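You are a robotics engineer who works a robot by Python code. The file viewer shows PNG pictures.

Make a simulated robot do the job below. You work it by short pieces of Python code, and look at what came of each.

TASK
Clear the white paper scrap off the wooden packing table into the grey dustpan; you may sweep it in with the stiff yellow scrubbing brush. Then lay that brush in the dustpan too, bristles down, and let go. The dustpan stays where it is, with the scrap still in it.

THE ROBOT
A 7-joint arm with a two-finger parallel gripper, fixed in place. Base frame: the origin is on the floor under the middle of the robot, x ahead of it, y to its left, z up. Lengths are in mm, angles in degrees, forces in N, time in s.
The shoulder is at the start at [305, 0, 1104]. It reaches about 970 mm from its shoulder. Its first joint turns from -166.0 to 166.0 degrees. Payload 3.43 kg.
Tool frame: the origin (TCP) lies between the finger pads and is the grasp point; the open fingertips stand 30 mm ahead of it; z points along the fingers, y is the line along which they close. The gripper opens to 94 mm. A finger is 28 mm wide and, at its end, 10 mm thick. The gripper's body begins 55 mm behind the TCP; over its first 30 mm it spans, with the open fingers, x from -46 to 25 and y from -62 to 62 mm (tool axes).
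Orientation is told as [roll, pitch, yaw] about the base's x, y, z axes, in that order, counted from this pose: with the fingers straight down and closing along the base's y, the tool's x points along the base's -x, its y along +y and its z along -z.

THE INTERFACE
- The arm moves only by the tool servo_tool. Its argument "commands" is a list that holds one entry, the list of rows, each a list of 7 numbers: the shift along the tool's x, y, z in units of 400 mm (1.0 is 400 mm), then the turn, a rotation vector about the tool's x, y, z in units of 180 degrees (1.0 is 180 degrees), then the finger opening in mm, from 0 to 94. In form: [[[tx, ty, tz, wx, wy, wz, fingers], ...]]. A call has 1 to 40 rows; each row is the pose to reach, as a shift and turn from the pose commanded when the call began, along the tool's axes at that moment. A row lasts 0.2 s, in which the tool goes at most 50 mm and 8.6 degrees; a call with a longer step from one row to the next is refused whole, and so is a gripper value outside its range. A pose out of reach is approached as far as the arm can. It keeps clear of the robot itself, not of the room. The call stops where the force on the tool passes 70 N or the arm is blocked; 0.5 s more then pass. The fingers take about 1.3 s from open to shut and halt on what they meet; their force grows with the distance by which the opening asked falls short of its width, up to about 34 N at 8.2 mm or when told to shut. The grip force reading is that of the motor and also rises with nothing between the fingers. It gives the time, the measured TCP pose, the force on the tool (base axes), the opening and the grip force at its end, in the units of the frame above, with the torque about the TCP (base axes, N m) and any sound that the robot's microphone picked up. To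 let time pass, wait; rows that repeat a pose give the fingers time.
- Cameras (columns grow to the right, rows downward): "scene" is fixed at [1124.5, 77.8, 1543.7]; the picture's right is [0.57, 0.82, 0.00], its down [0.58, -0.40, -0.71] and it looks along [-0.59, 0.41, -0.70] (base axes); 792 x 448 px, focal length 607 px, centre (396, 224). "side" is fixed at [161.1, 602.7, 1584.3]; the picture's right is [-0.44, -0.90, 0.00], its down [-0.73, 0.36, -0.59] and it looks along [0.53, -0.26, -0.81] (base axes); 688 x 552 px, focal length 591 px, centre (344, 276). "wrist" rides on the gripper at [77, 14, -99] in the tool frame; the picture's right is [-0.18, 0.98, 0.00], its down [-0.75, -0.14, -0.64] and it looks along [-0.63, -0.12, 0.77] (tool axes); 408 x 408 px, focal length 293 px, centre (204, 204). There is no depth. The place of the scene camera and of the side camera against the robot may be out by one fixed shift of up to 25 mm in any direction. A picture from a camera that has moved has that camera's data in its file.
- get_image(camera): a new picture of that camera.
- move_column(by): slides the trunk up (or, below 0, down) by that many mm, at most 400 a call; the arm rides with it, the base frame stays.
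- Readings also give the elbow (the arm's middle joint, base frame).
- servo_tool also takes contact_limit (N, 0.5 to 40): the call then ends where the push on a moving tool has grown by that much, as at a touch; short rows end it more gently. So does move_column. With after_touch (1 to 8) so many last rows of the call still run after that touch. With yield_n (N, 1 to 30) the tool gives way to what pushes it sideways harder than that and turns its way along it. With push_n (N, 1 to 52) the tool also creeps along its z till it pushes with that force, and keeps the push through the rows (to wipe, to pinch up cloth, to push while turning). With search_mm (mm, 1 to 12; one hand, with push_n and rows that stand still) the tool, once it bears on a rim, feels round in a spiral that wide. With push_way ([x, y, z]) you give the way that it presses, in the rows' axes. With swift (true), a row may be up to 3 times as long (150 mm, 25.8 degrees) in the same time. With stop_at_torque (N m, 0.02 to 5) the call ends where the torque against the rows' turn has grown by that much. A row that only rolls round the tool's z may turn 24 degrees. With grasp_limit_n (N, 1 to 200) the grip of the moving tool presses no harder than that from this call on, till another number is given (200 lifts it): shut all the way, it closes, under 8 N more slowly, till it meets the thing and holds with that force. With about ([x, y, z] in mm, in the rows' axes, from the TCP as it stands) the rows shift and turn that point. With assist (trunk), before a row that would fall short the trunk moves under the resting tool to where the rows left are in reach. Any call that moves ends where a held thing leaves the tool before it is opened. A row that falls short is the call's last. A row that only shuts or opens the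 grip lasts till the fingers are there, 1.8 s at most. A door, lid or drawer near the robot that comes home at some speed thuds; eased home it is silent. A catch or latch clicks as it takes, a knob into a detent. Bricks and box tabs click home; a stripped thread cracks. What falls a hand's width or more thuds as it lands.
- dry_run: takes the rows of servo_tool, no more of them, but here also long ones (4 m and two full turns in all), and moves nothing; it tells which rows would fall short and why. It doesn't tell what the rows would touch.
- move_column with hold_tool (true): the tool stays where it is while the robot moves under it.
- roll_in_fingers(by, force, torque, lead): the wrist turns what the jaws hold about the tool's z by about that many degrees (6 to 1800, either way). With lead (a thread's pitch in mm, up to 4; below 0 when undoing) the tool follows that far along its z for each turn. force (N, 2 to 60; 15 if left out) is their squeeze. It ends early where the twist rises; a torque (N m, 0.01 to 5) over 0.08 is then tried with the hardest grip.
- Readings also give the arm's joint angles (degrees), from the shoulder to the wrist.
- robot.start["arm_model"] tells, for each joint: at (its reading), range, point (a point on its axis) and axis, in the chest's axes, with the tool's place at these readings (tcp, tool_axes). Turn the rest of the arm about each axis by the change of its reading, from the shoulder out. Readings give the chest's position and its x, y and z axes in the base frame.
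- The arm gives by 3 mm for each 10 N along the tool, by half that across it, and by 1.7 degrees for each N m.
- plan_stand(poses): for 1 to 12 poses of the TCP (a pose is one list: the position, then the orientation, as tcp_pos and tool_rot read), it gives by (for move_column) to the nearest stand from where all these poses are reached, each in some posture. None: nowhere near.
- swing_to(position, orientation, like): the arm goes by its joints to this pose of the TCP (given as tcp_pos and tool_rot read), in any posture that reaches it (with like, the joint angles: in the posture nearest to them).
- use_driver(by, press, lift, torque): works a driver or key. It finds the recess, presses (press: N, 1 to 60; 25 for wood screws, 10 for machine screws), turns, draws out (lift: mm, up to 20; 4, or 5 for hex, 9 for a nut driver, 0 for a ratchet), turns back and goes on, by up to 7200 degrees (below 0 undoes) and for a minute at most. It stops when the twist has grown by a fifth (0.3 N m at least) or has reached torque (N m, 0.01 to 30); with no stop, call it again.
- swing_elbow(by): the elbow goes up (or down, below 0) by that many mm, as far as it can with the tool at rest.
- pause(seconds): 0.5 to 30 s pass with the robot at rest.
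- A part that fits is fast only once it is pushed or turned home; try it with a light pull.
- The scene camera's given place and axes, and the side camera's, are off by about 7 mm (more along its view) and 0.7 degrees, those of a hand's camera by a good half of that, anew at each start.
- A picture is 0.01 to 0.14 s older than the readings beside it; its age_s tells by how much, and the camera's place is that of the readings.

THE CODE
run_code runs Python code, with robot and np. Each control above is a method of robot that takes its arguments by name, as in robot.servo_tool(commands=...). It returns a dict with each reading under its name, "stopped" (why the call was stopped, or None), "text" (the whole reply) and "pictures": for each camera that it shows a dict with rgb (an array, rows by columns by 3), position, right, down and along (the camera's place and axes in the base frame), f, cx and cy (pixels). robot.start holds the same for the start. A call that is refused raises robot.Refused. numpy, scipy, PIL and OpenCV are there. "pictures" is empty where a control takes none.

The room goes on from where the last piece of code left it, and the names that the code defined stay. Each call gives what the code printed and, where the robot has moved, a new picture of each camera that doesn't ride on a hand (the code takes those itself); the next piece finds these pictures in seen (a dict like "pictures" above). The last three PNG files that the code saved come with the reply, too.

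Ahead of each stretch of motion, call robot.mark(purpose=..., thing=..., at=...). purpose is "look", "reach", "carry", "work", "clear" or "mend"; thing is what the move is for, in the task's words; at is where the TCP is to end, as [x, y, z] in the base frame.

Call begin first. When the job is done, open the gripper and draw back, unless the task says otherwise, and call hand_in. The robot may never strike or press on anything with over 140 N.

Request:
begin()

```text
The code runs in /workdir/runs/start0.
t: 0.0
tcp_pos: [692.5, 78.7, 1127.3]
tool_rot: [-0.1, 0.1, 0.1]
wrist_force: [-0.3, -0.2, 0.2]
wrist_torque: [0.0, 0.06, 0.03]
finger_gap: 94.2
gripper_force: 0.1
joint angles: [40.6, 96.3, -56.8, 118.7, 113.3, -115.2, 85.3]
elbow: [626.2, -234.7, 1170.2]
trunk travel left (down, up): [-219.0, 271.0]
chest position: [306.2, -0.1, 1102.1]
chest axes: [[1.0, 0.0, -0.0016], [0.0, 1.0, 0.0001], [0.0016, -0.0001, 1.0]]
at 0 s; pictures: scene, side
```

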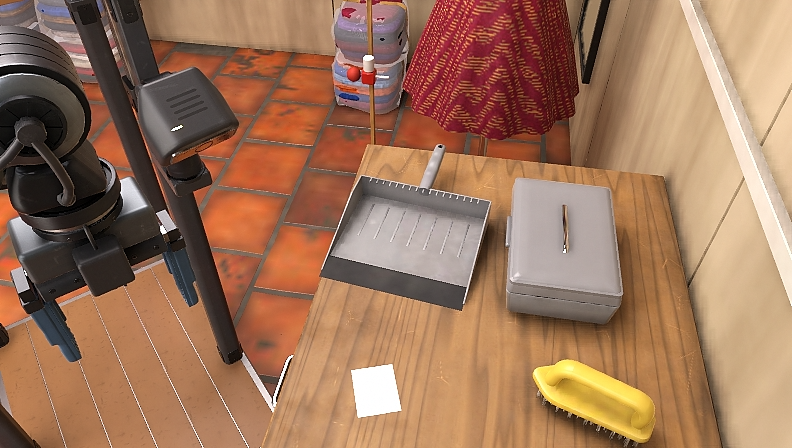

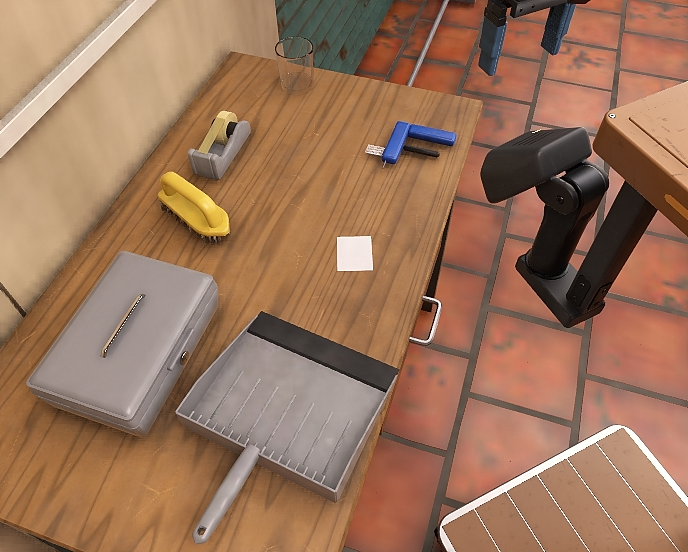

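```python
from PIL import Image
import cv2
print(robot.start.keys())
print(robot.start['arm_model'])
P0=robot.start['pictures']
for k,v in P0.items():
    print(k,{a:b for a,b in v.items() if a!='rgb'})
w=robot.get_image(camera='wrist')
print(w['text'])
W0=w['pictures']['wrist']
print({a:b for a,b in W0.items() if a!='rgb'})
def crop(p,box,s,name):
    im=Image.fromarray(np.asarray(p['rgb']).astype(np.uint8)).crop(box)
    im=im.resize((im.width*s,im.height*s),Image.BICUBIC)
    im.save(name)
crop(W0,(0,0,408,408),2,'w.png')
crop(P0['scene'],(280,120,700,448),3,'a.png')
crop(P0['side'],(130,140,450,552),3,'b.png')
```

```text
dict_keys(['stopped', 'text', 't', 'tcp_pos', 'tool_rot', 'wrist_force', 'wrist_torque', 'finger_gap', 'gripper_force', 'joint angles', 'elbow', 'trunk travel left (down, up)', 'chest position', 'chest axes', 'pictures', 'arm_model'])
{'at': [40.6, 96.3, -56.76, 118.74, 113.3, -115.16, 85.3], 'range': [[-164.0, 164.0], [-84.0, 124.0], [-147.0, 147.0], [2.0, 147.0], [-164.0, 164.0], [-115.0, 115.0], [-172.0, 172.0]], 'point': [[-1.9, 0.1, 101.3], [-1.7, 0.1, 1.3], [89.4, -78.1, 14.7], [321.6, -234.1, 67.3], [365.2, -140.5, 130.0], [383.1, 78.6, 233.2], [383.2, 78.6, 163.2]], 'axis': [[0.0016, -0.0001, -1.0], [-0.6508, -0.7592, -0.001], [0.7545, -0.6469, 0.111], [-0.4278, -0.3564, 0.8307], [0.0737, 0.9022, 0.425], [0.9966, -0.0823, 0.0018], [0.0018, -0.0003, -1.0]], 'slides': [False, False, False, False, False, False, False], 'tcp': [383.5, 78.6, 28.2], 'tool_axes': [[-1.0, 0.0003, -0.0018], [0.0003, 1.0, -0.0003], [0.0018, -0.0003, -1.0]]}
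scene {'position': array([1124.5,   77.8, 1543.7]), 'right': array([0.5698, 0.8218, 0.    ]), 'down': array([ 0.576 , -0.3994, -0.7132]), 'along': array([-0.5861,  0.4064, -0.701 ]), 'f': 607.3, 'cx': 396.0, 'cy': 224.0, 'age_s': 0.112}
wrist {'position': array([ 613.5,   93.1, 1230.3]), 'right': array([ 0.1845,  0.9828, -0.0017]), 'down': array([ 0.7546, -0.1406,  0.6409]), 'along': array([ 0.6297, -0.1196, -0.7676]), 'f': 293.0, 'cx': 204.0, 'cy': 204.0, 'age_s': 0.035}
side {'position': array([ 161.1,  602.7, 1584.3]), 'right': array([-0.4435, -0.8963,  0.    ]), 'down': array([-0.7257,  0.3591, -0.5869]), 'along': array([ 0.526 , -0.2603, -0.8097]), 'f': 591.0, 'cx': 344.0, 'cy': 276.0, 'age_s': 0.077}
taken
{'position': array([ 613.5,   93.1, 1230.3]), 'right': array([ 0.1845,  0.9828, -0.0017]), 'down': array([ 0.7546, -0.1406,  0.6409]), 'along': array([ 0.6297, -0.1196, -0.7676]), 'f': 293.0, 'cx': 204.0, 'cy': 204.0, 'age_s': 0.035}
at 0 s; pictures: w.png, a.png, b.png
```

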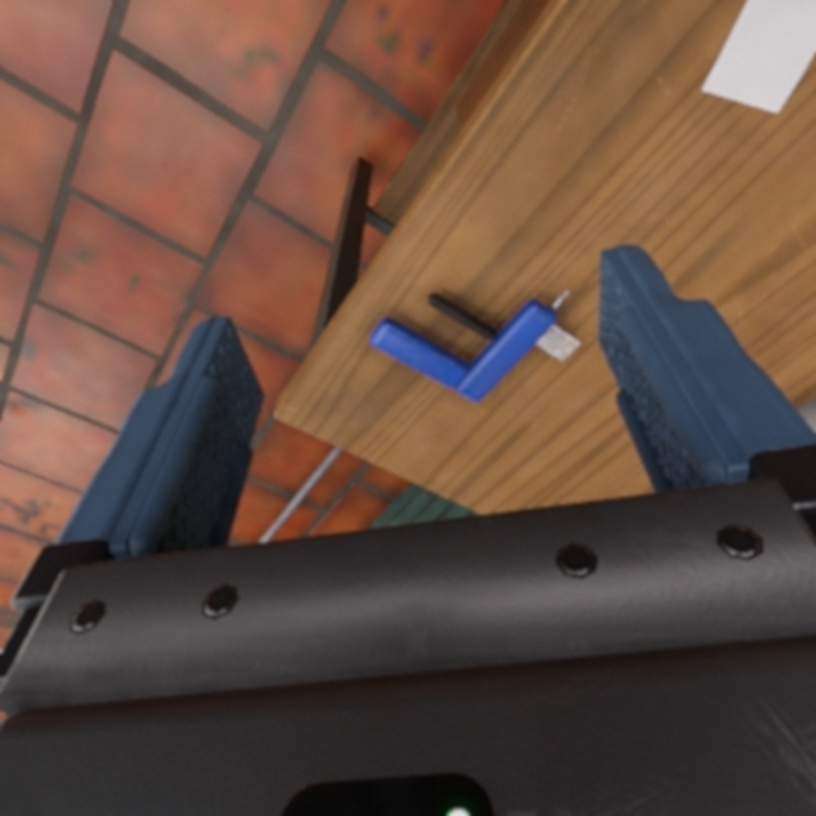

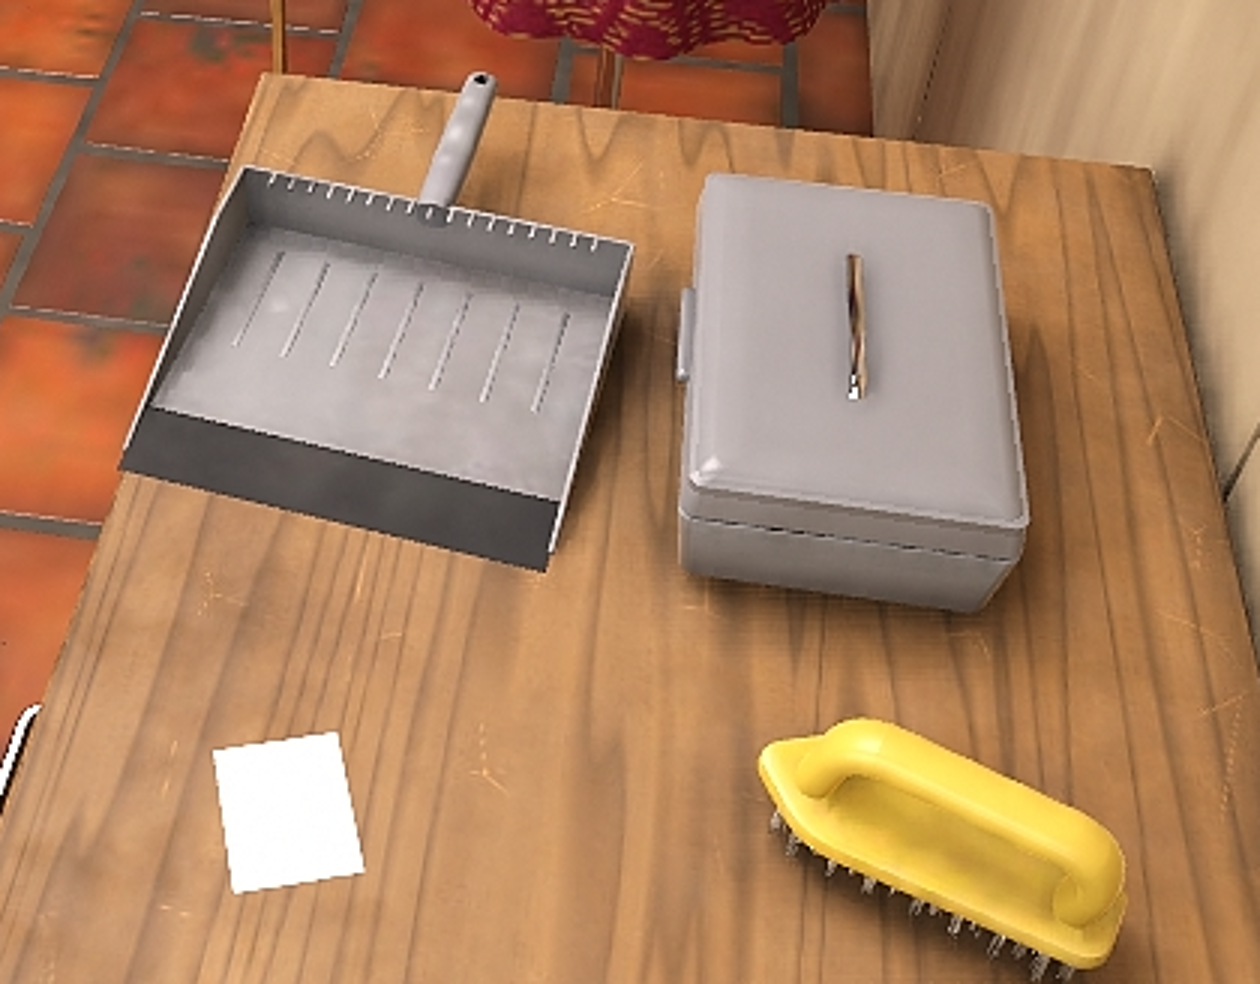

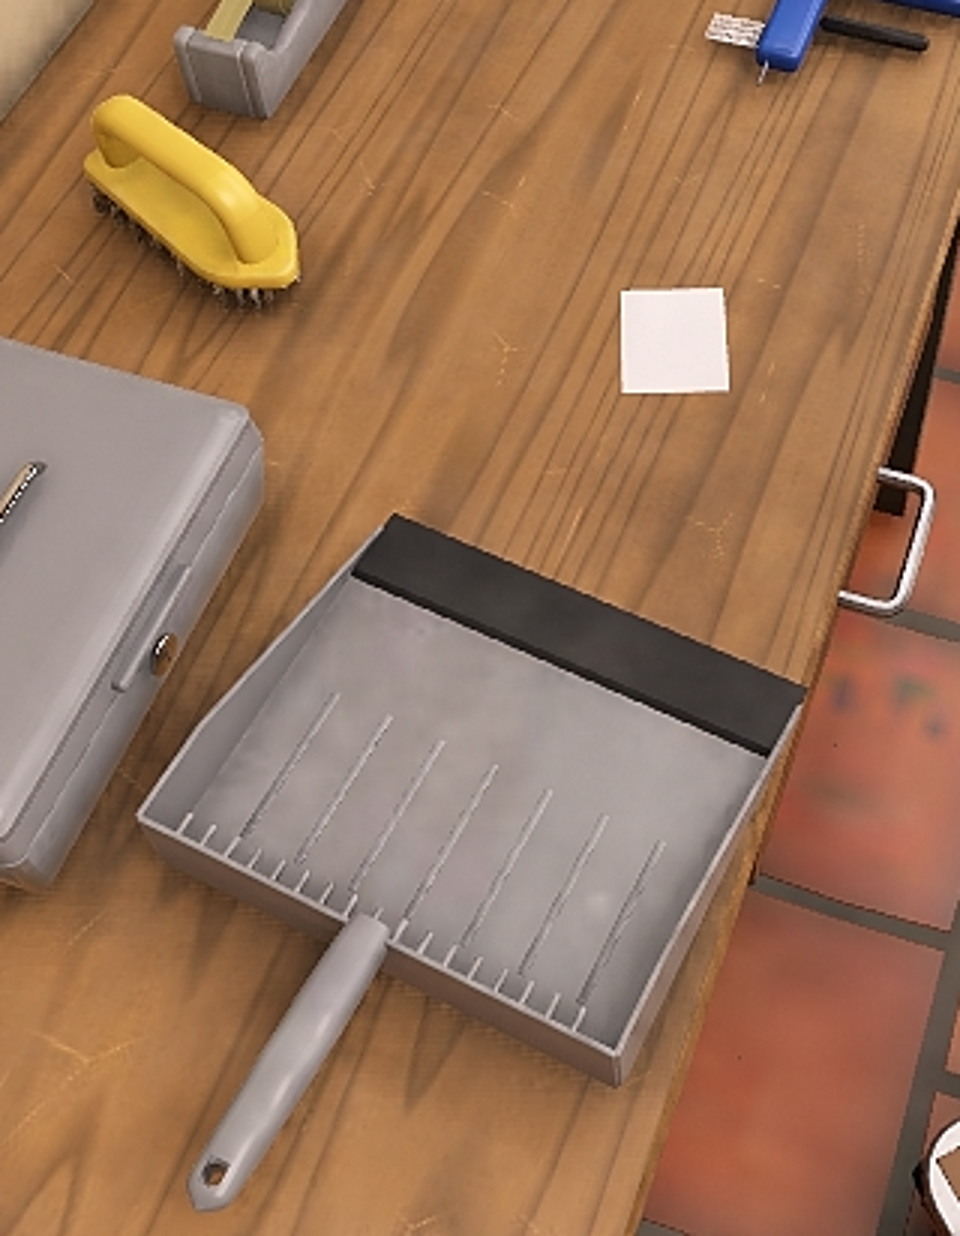

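```python
def ray(p,u,v):
    d=p['along']+p['right']*(u-p['cx'])/p['f']+p['down']*(v-p['cy'])/p['f']
    return np.array(p['position'],float),d/np.linalg.norm(d)
def tri(obs):
    A=np.zeros((3,3));b=np.zeros(3);rs=[]
    for p,u,v in obs:
        o,d=ray(p,u,v);M=np.eye(3)-np.outer(d,d);A+=M;b+=M@o;rs.append((o,M))
    x=np.linalg.solve(A,b)
    return x,[round(float(np.linalg.norm(M@(x-o))),1) for o,M in rs]
def onz(p,u,v,z):
    o,d=ray(p,u,v);return o+d*(z-o[2])/d[2]
def proj(p,X):
    r=np.array(X,float)-p['position'];z=r@p['along']
    return np.array([p['cx']+p['f']*(r@p['right'])/z,p['cy']+p['f']*(r@p['down'])/z])
np.set_printoptions(precision=1,suppress=True)
S=P0['scene'];D=P0['side']
a=lambda u,v:(S,280+u/3,120+v/3)
b=lambda u,v:(D,130+u/3,140+v/3)
pts={'p1':[a(213,750),b(729,390)],'p2':[a(337,732),b(622,392)],'p3':[a(364,872),b(622,291)],'p4':[a(234,893),b(723,288)],
'lipL':[a(118,469),b(806,688)],'lipR':[a(546,573),b(394,513)],'lipL2':[a(153,407),b(768,757)],'lipR2':[a(558,501),b(351,574)],
'backL':[a(245,167),b(620,1052)],'backR':[a(633,244),b(138,815)],'hole':[a(481,79),b(214,1172)],
'brushtip':[a(760,762),b(296,272)]}
for k,o in pts.items():
    print(k,*tri(o))
for uv in [(703/2,91/2),(778/2,113/2)]:
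    for k in ['p4','p3']:
        print(k,uv,tri(pts[k]+[(W0,*uv)]), tri([pts[k][0],(W0,*uv)]), tri([pts[k][1],(W0,*uv)]))
print('corner',tri([(W0,275/2,411/2),(D,482,100)]))
crop(S,(520,345,670,448),7,'a.png')
crop(D,(145,160,245,255),10,'b.png')
```

```text
p1 [684.8 294.8 766.1] [6.2, 6.2]
p2 [711.2 350.2 766. ] [6.2, 6.2]
p3 [779.6 317.7 765.5] [6.9, 6.9]
p4 [754.1 262.6 765.8] [6.8, 6.8]
lipL [499.9 347.3 764.7] [5.4, 5.4]
lipR [693.8 497.3 764.6] [6.0, 6.0]
lipL2 [473.8 384.9 769.1] [6.1, 6.1]
lipR2 [663.4 531.7 770.8] [4.7, 4.7]
backL [366.5 518.  811.1] [5.9, 5.9]
backR [560.9 669.5 812.1] [4.5, 4.5]
hole [392.8 685.5 822.8] [3.9, 3.9]
brushtip [853.9 491.5 796.9] [6.5, 6.5]
p4 (351.5, 45.5) (array([748.8, 268.7, 770.3]), [9.8, 9.9, 11.7]) (array([748.9, 278.8, 752.8]), [7.1, 7.1]) (array([734.5, 268.6, 792.6]), [2.6, 2.6])
p3 (351.5, 45.5) (array([770.4, 310. , 748.6]), [19.5, 14.6, 27.4]) (array([761.1, 324.4, 705.5]), [17.7, 17.7]) (array([766.2, 299.9, 750.2]), [19.5, 19.5])
p4 (389.0, 56.5) (array([751.4, 280.8, 795. ]), [24.9, 23.2, 35.8]) (array([761.9, 286.6, 803.5]), [28.1, 28.1]) (array([725.9, 288.6, 834.2]), [21.0, 21.0])
p3 (389.0, 56.5) (array([773.8, 323.4, 770.2]), [10.1, 9.9, 11.8]) (array([774.4, 335. , 753.2]), [7.3, 7.3]) (array([758.7, 321.6, 791.7]), [2.1, 2.1])
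corner (array([930.8, -91.6, 819.7]), [0.6, 0.6])
at 0 s; pictures: a.png, b.png
```

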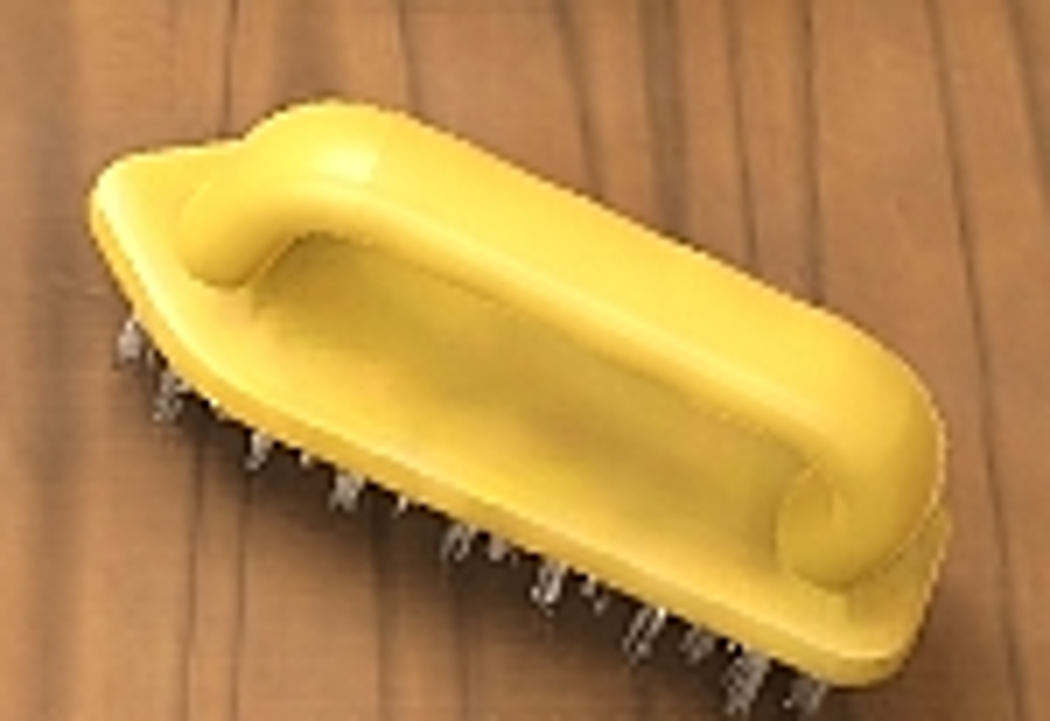

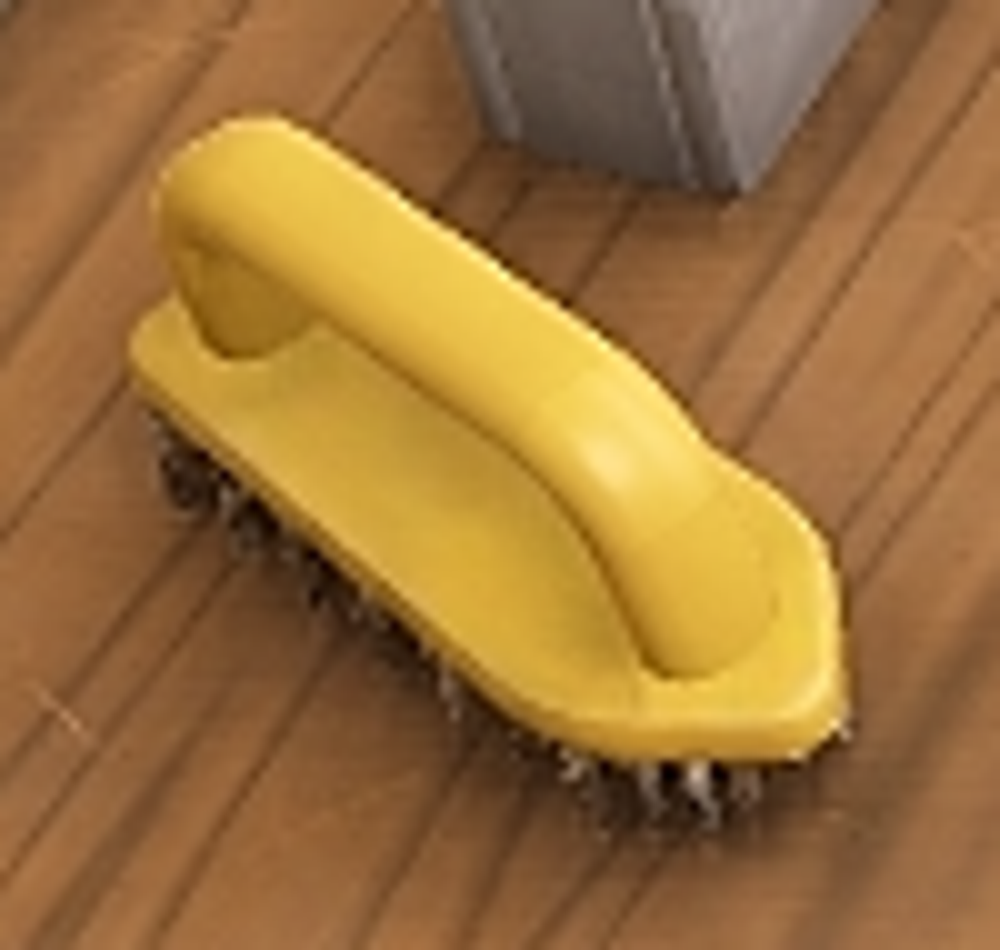

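```python
from scipy.spatial.transform import Rotation as Rot
R0=np.diag([-1.,1,-1])
def Rtool(rpy): return Rot.from_euler('xyz',rpy,degrees=True).as_matrix()@R0
def rpy_of(R): return Rot.from_matrix(R@R0.T).as_euler('xyz',degrees=True)
st=robot.start
T=np.array(st['tcp_pos']);R=Rtool(st['tool_rot'])
print('wrist cam in tool',R.T@(W0['position']-T))
for s in (-1,1):
    X=T+R@np.array([0,s*52,30])
    print(X,[proj(p,X) for p in (S,D,W0)])
crop(S,(0,180,220,380),5,'a.png')
crop(D,(350,0,600,180),5,'b.png')
crop(W0,(80,0,408,260),4,'w.png')
```

```text
wrist cam in tool [  79.2   14.4 -102.9]
[ 692.5   26.6 1097.4] [array([ 75. , 324.2]), array([545.3,  55.9]), array([111.4, 174.3])]
[ 692.4  130.6 1097.2] [array([186.4, 274. ]), array([483.1,  76.3]), array([306.8, 142.2])]
at 0 s; pictures: a.png, b.png, w.png
```

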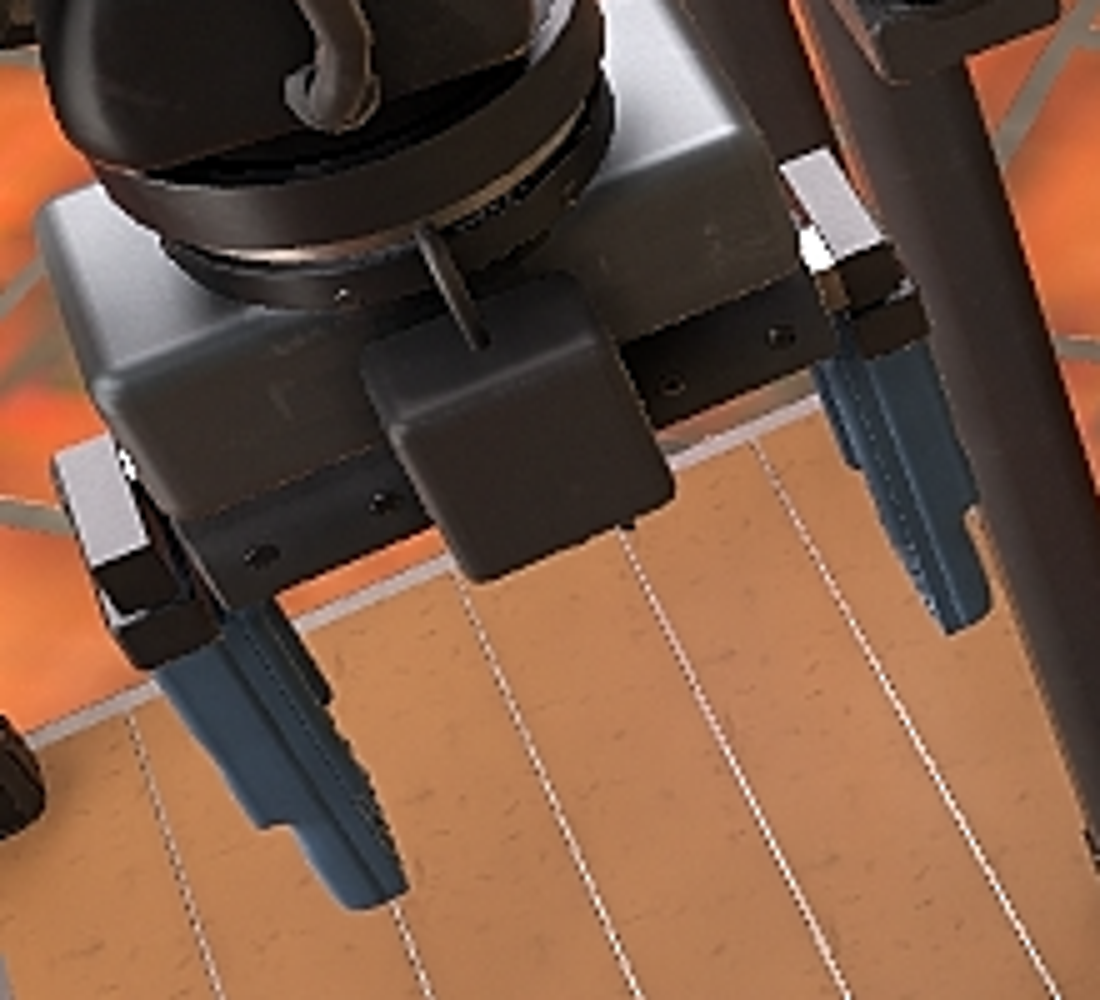

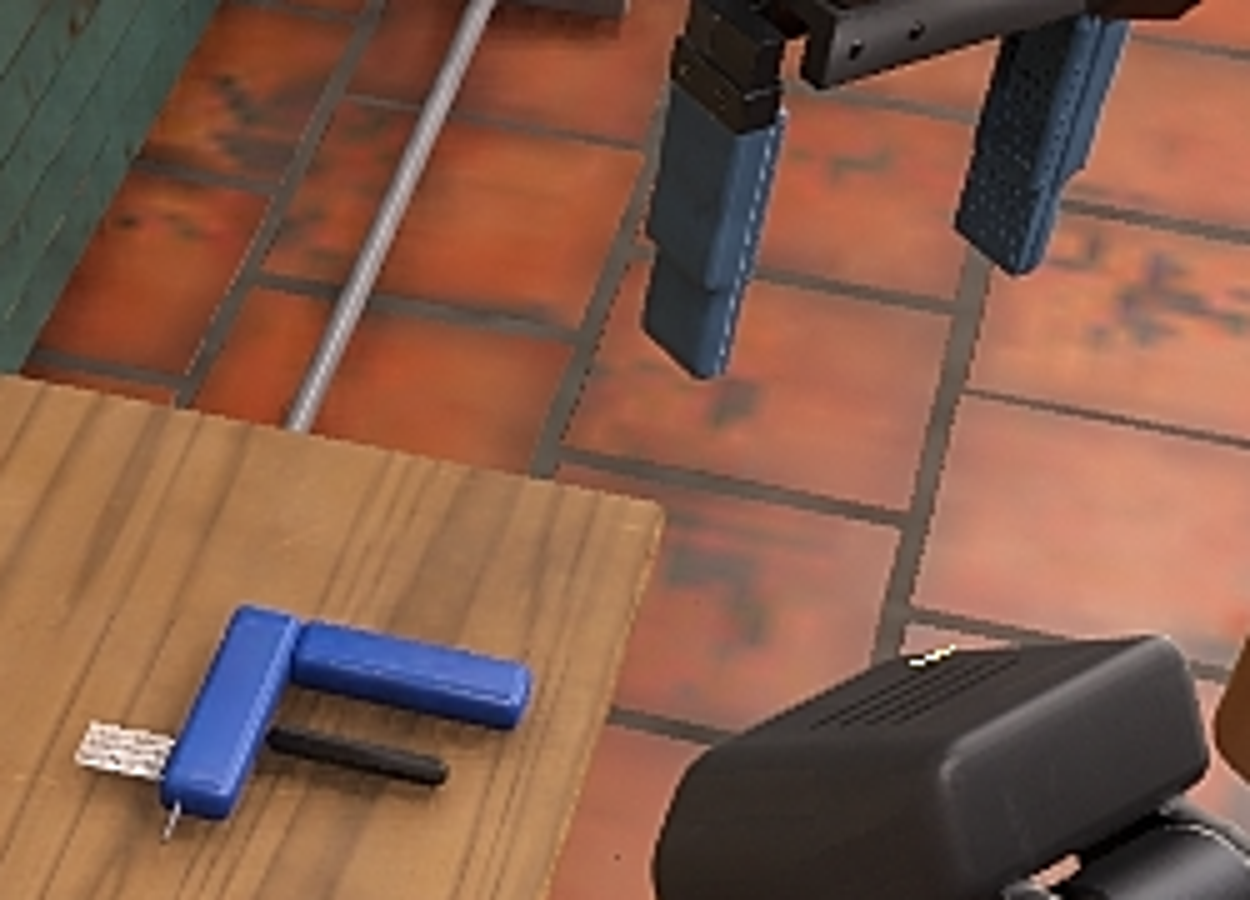

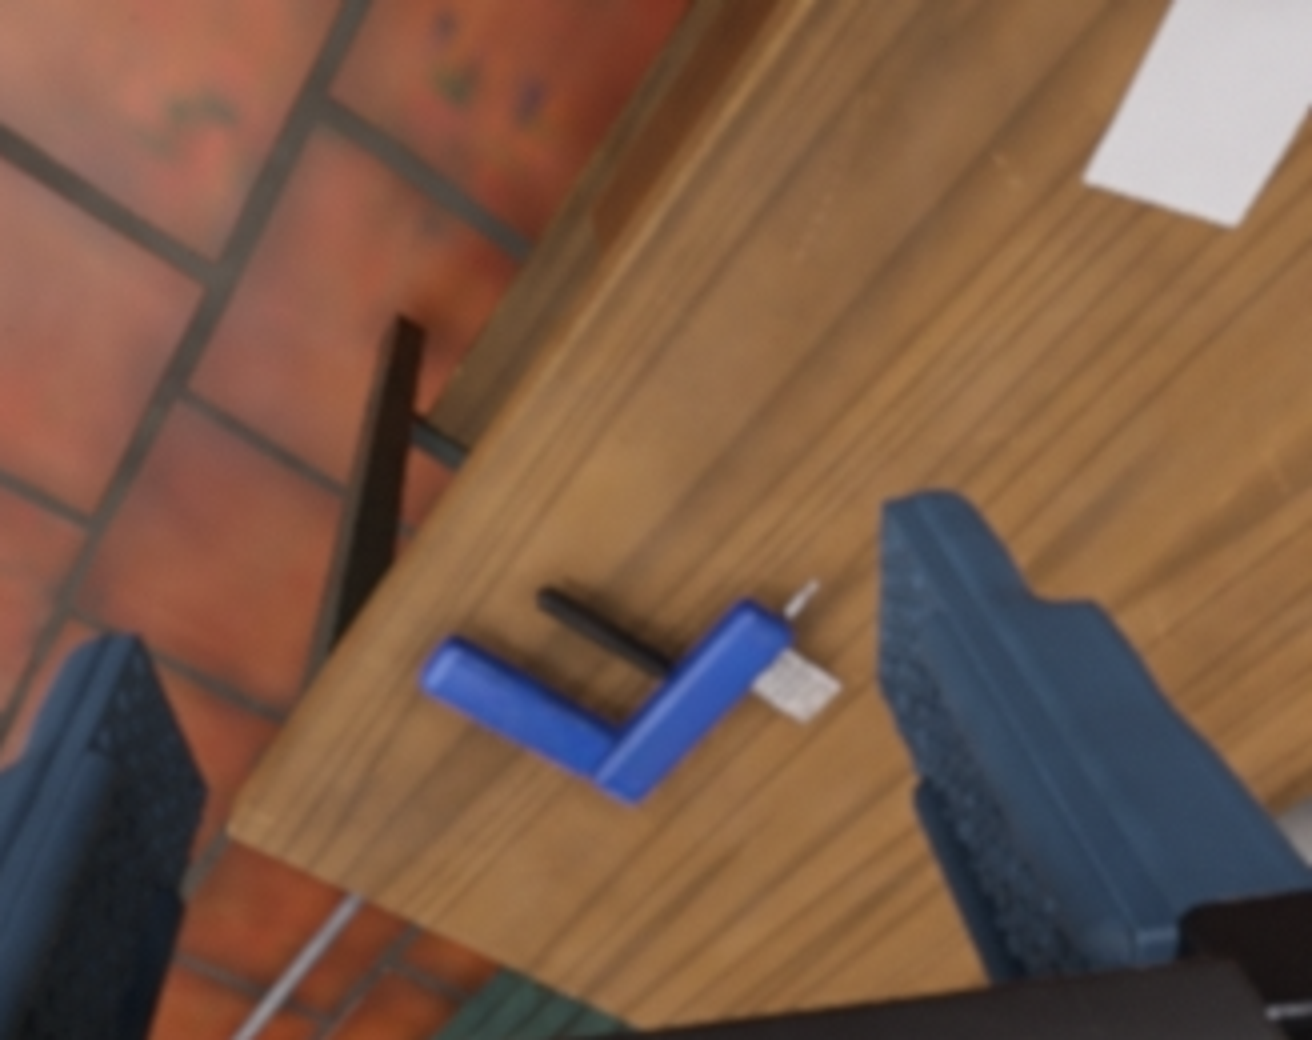

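```python
from scipy.optimize import least_squares
sa=lambda u,v:('S',u/5,180+v/5)
sb=lambda u,v:('D',350+u/5,v/5)
sw=lambda u,v:('W0',80+u/4,v/4)
A=lambda u,v:('S',280+u/3,120+v/3)
B=lambda u,v:('D',130+u/3,140+v/3)
# finger corners: (sx base, y, obs)
fing=[(1,-47,[sa(408,890),sb(955,228),sw(207,790)]),(1,-57,[sa(345,910)]),(1,47,[sa(950,634),sw(880,680)]),(1,57,[sa(992,614),sb(642,330)]),
(-1,57,[sb(697,381),sw(960,488)]),(-1,47,[sb(724,374),sw(885,503)]),(-1,-47,[sb(1010,276),sw(135,636)]),(-1,-57,[sb(1036,270)])]
feat={'p1':([A(213,750),B(729,390)],0),'p2':([A(337,732),B(622,392)],0),'p3':([A(364,872),B(622,291),sw(1237,228)],0),'p4':([A(234,893),B(723,288),sw(1084,181)],0),
'lipL':([A(118,469),B(806,688)],0),'lipR':([A(546,573),B(394,513)],0),'lipL2':([A(153,407),B(768,757)],None),'lipR2':([A(558,501),B(351,574)],None),
'backL':([A(245,167),B(620,1052)],None),'backR':([A(633,244),B(138,815)],None),'hole':([A(481,79),B(214,1172)],None),
'corner':([sb(663,505),sw(228,828)],0),'needle':([sb(166,838),sw(817,580)],None),'tag1':([sb(77,765),sw(842,686)],None),'tag2':([sb(92,722),sw(805,723)],None),'trig':([sb(445,771),sw(541,597)],None)}
cams={'S':S,'D':D,'W0':W0}
tools={'W0':(T.copy(),R.copy())}
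def adj(p,dp,dr):
    Q=Rot.from_rotvec(np.radians(dr)).as_matrix()
    q=dict(p);q['position']=p['position']+dp
    for k in('right','down','along'):q[k]=Q@p[k]
    return q
def getcams(x):
    o={'S':adj(S,x[0:3]+x[18:21],x[3:6]),'D':adj(D,x[6:9]+x[18:21],x[9:12])}
    for k,(t,r) in tools.items(): o[k]=adj(cams[k],r@x[12:15],r@x[15:18])
    return o
def BA(ind=8):
    names=list(feat)
    x0=np.r_[np.zeros(21),765,14,30,np.concatenate([tri([(cams[c],u,v) for c,u,v in feat[n][0]])[0] for n in names])]
    def res(x):
        C=getcams(x);r=[x[0:3]/ind,x[3:6]/.6,x[6:9]/ind,x[9:12]/.6,x[12:15]/3.5,x[15:18]/.4,x[18:21]/12,[(x[22]-14)/2,(x[23]-30)/1.5]]
        for sx,y,obs in fing:
            X=tools['W0'][0]+tools['W0'][1]@np.array([-sx*x[22],y,x[23]])
            for c,u,v in obs:r.append((proj(C[c],X)-[u,v])/(1 if c in 'SD' else 2))
        for i,n in enumerate(names):
            X=x[24+3*i:27+3*i]
            for c,u,v in feat[n][0]:r.append((proj(C[c],X)-[u,v])/.5)
            if feat[n][1] is not None:r.append([(X[2]-x[21]-feat[n][1])/.7])
        return np.concatenate(r)
    s=least_squares(res,x0,loss='soft_l1');x=s.x
    cov=np.linalg.inv(s.jac.T@s.jac);sd=np.sqrt(np.diag(cov))
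    print('cost',s.cost,len(s.fun),'\n',x[:21].reshape(-1,3),x[21:24],sd[21])
    PT={n:x[24+3*i:27+3*i] for i,n in enumerate(names)}
    for i,n in enumerate(names):print(n,PT[n],sd[24+3*i:27+3*i])
    print(s.fun[23:])
    return x,getcams(x),PT
xx,C,PT=BA()
```

```text
cost 13.304789124947536 128 
 [[-14.5   2.9  -0.5]
 [  0.3   0.3  -0.1]
 [  3.6  -1.5  -1.5]
 [  0.4  -0.4   0.2]
 [  2.1  -1.4   0.7]
 [ -0.2   0.3   0.1]
 [-11.7   2.8  -4.6]] [781.8  12.9  29.8] 3.5265327388634344
p1 [667.4 305.6 782. ] [2.  2.2 3.5]
p2 [693.  359.9 782. ] [2.2 2.5 3.5]
p3 [760.3 328.1 781.7] [2.1 2.4 3.5]
p4 [735.3 274.  781.7] [1.9 2.  3.5]
lipL [486.6 357.2 781.8] [2.6 2.6 3.6]
lipR [675.5 503.9 781.7] [2.7 3.5 3.6]
lipL2 [460.8 393.8 786.4] [2.8 2.8 3.9]
lipR2 [645.7 537.5 787.7] [2.8 3.8 3.9]
backL [355.5 523.2 828.8] [3.6 3.6 4.2]
backR [544.9 671.9 829.2] [3.4 4.6 4.1]
hole [380.9 686.9 841.2] [4.  4.8 4.5]
corner [ 958.1 -109.9  781.9] [3.8 3.1 3.6]
needle [866.  179.4 792.9] [2.7 1.9 4. ]
tag1 [921.4 189.6 790.5] [3.2 2.1 4.4]
tag2 [939.3 173.2 790.7] [3.2 2.1 4.3]
trig [851.9  65.4 792.5] [3.  1.9 4.5]
[ 0.4 -0.9 -0.5  0.2 -0.2 -0.3  0.7  0.9 -1.9  0.3 -0.5  0.3  0.1 -0.6
 -0.3  0.1 -0.3  0.2  0.6  0.1  0.5 -0.5 -0.7  0.1  0.2  0.2  0.3 -0.4
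  0.8 -0.5  0.2  0.2  0.2  0.3  0.2  0.1  0.2  0.1  0.2  0.2 -0.3 -0.
 -0.5 -0.3 -0.  -0.1 -0.1 -0.6  0.1  0.   0.1  0.6  0.3 -0.2  0.8 -0.
  0.7 -0.  -0.  -0.3 -0.1 -0.2 -0.2 -0.2 -0.4  0.  -0.3 -0.   1.2 -0.2
  1.1  0.1 -1.4  0.1 -0.7 -0.   0.1 -0.   0.1  0.   0.3 -0.1  0.2  0.
  0.2  1.1  0.   0.8  0.1  0.3  0.4  0.2  0.4 -0.5 -0.8 -0.3 -0.9 -0.1
 -0.1 -0.  -0.1 -0.5 -0.5 -0.3 -0.5]
at 0 s; pictures: none, as the robot has not moved
```

```python
def ortho(p,z,c,half,s=4,ang=0):
    n=int(2*half*s);g=(np.arange(n)-n/2)/s
    U,V=np.meshgrid(g,-g)
    ca,sa_=np.cos(np.radians(ang)),np.sin(np.radians(ang))
    X=np.stack([c[0]+U*ca-V*sa_,c[1]+U*sa_+V*ca,np.full_like(U,z)],-1)-p['position']
    zz=X@p['along'];u=p['cx']+p['f']*(X@p['right'])/zz-.5;v=p['cy']+p['f']*(X@p['down'])/zz-.5
    im=cv2.remap(np.asarray(p['rgb']).astype(np.uint8),u.astype(np.float32),v.astype(np.float32),cv2.INTER_CUBIC)
    ov=im.copy()
    for k in range(-int(half//20)*20,int(half)+1,20):
        q=int(n/2+k*s);col=(255,0,0) if k==0 else (0,0,255)
        cv2.line(ov,(q,0),(q,n),col,1);cv2.line(ov,(0,q),(n,q),col,1)
    return cv2.addWeighted(im,.65,ov,.35,0)
a7=lambda u,v:(C['S'],520+u/7,345+v/7)
b10=lambda u,v:(C['D'],145+u/10,160+v/10)
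print('tip',tri([a7(100,180),b10(825,700)]))
print('front foot',tri([a7(235,230),b10(700,610)]))
print('handle front top',tri([a7(375,145),b10(575,385)]))
print('handle rear top',tri([a7(840,380),b10(250,160)]))
print('rear corners',onz(*a7(880,660),812),onz(*b10(135,345),812),onz(*a7(945,510),812))
cb=(887,545)
ims=[np.hstack([ortho(C[k],z,cb,100,3,40) for k in 'SD'])[130:470] for z in (782,812,845)]
Image.fromarray(np.vstack(ims)).save('a.png')
Image.fromarray(np.hstack([ortho(C[k],782,(690,470),330,1.2,38) for k in 'SD'])).save('b.png')
```

```text
tip (array([830.9, 500.3, 816.5]), [0.5, 0.5])
front foot (array([855.6, 512.5, 820.3]), [0.3, 0.3])
handle front top (array([872.2, 520.4, 863.8]), [0.1, 0.1])
handle rear top (array([951.7, 553.7, 860.7]), [0.1, 0.1])
rear corners [981.9 548.5 812. ] [969.3 582.  812. ] [969.8 582.1 812. ]
at 0 s; pictures: a.png, b.png
```

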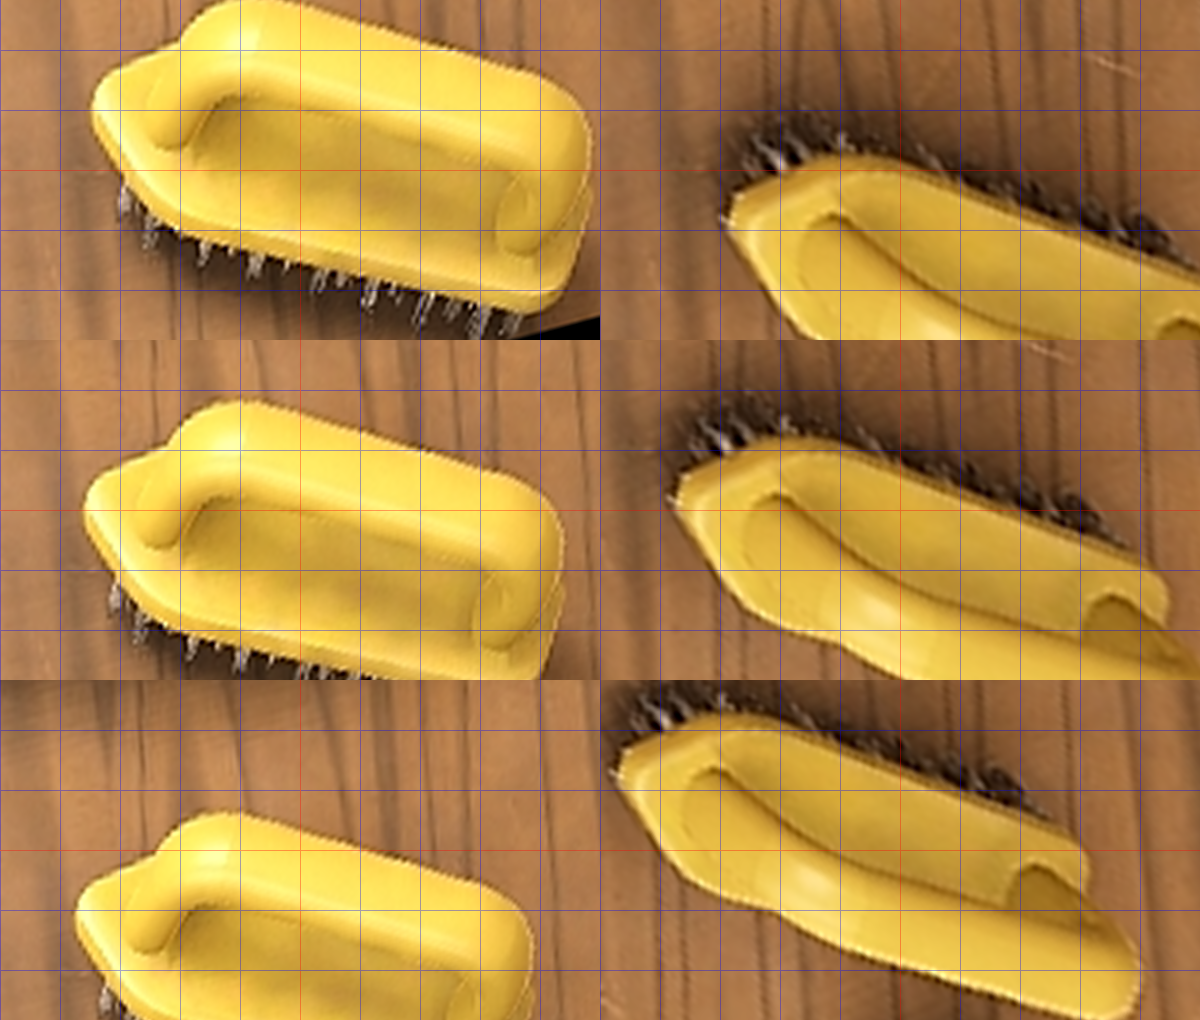

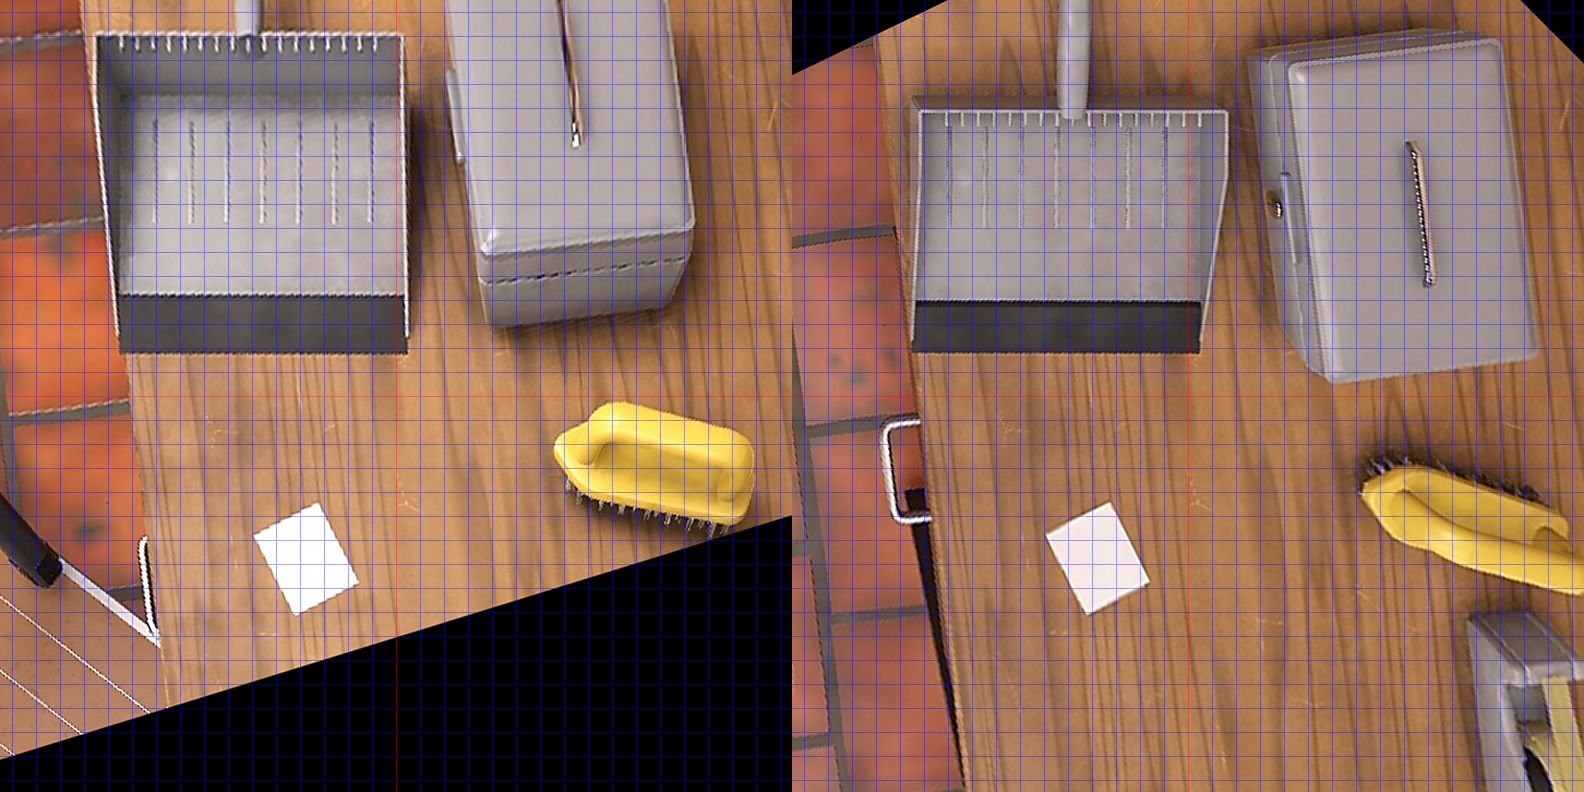

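```python
cb=(905,534)
ims=[np.hstack([ortho(C[k],z,cb,100,3.5,23) for k in 'SD'])[190:510] for z in (782,817,855)]
Image.fromarray(np.vstack(ims)).save('a.png')
def rows_to(poses,T0,Rm):
    out=[]
    for p,r,g in poses:
        d=Rm.T@(np.array(p,float)-T0)/400
        w=Rot.from_matrix(Rm.T@r).as_rotvec()/np.pi
        out.append([*map(float,d),*map(float,w),float(g)])
    return out
for yaw0 in (23,-157):
    ps=[([910,536,960],Rtool([0,0,yaw0]),60),([910,536,855],Rtool([0,0,yaw0]),60),([770,255,855],Rtool([0,0,yaw0+15]),60),([520,510,860],Rtool([0,0,yaw0+15]),60)]
    print(robot.dry_run(commands=[rows_to(ps,T,R)])['text'])
    print(robot.plan_stand(poses=[[*p,*map(float,rpy_of(r))] for p,r,g in ps])['text'])
```

```text
would fall short: row 1, 2, 3 (row 1: the arm would meet the robot's body; short by 68.0 mm and 3.0 degrees; another posture of the arm reaches the last pose; with assist the robot looks for a place from which the rows are in reach)
by: None
would fall short: row 1, 2, 3, 4 (row 1: the arm would meet the robot's body; short by 166.0 mm and 48.0 degrees; another posture of the arm reaches the last pose; with assist the robot looks for a place from which the rows are in reach)
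by: None
at 0 s; pictures: scene, side, a.png
```

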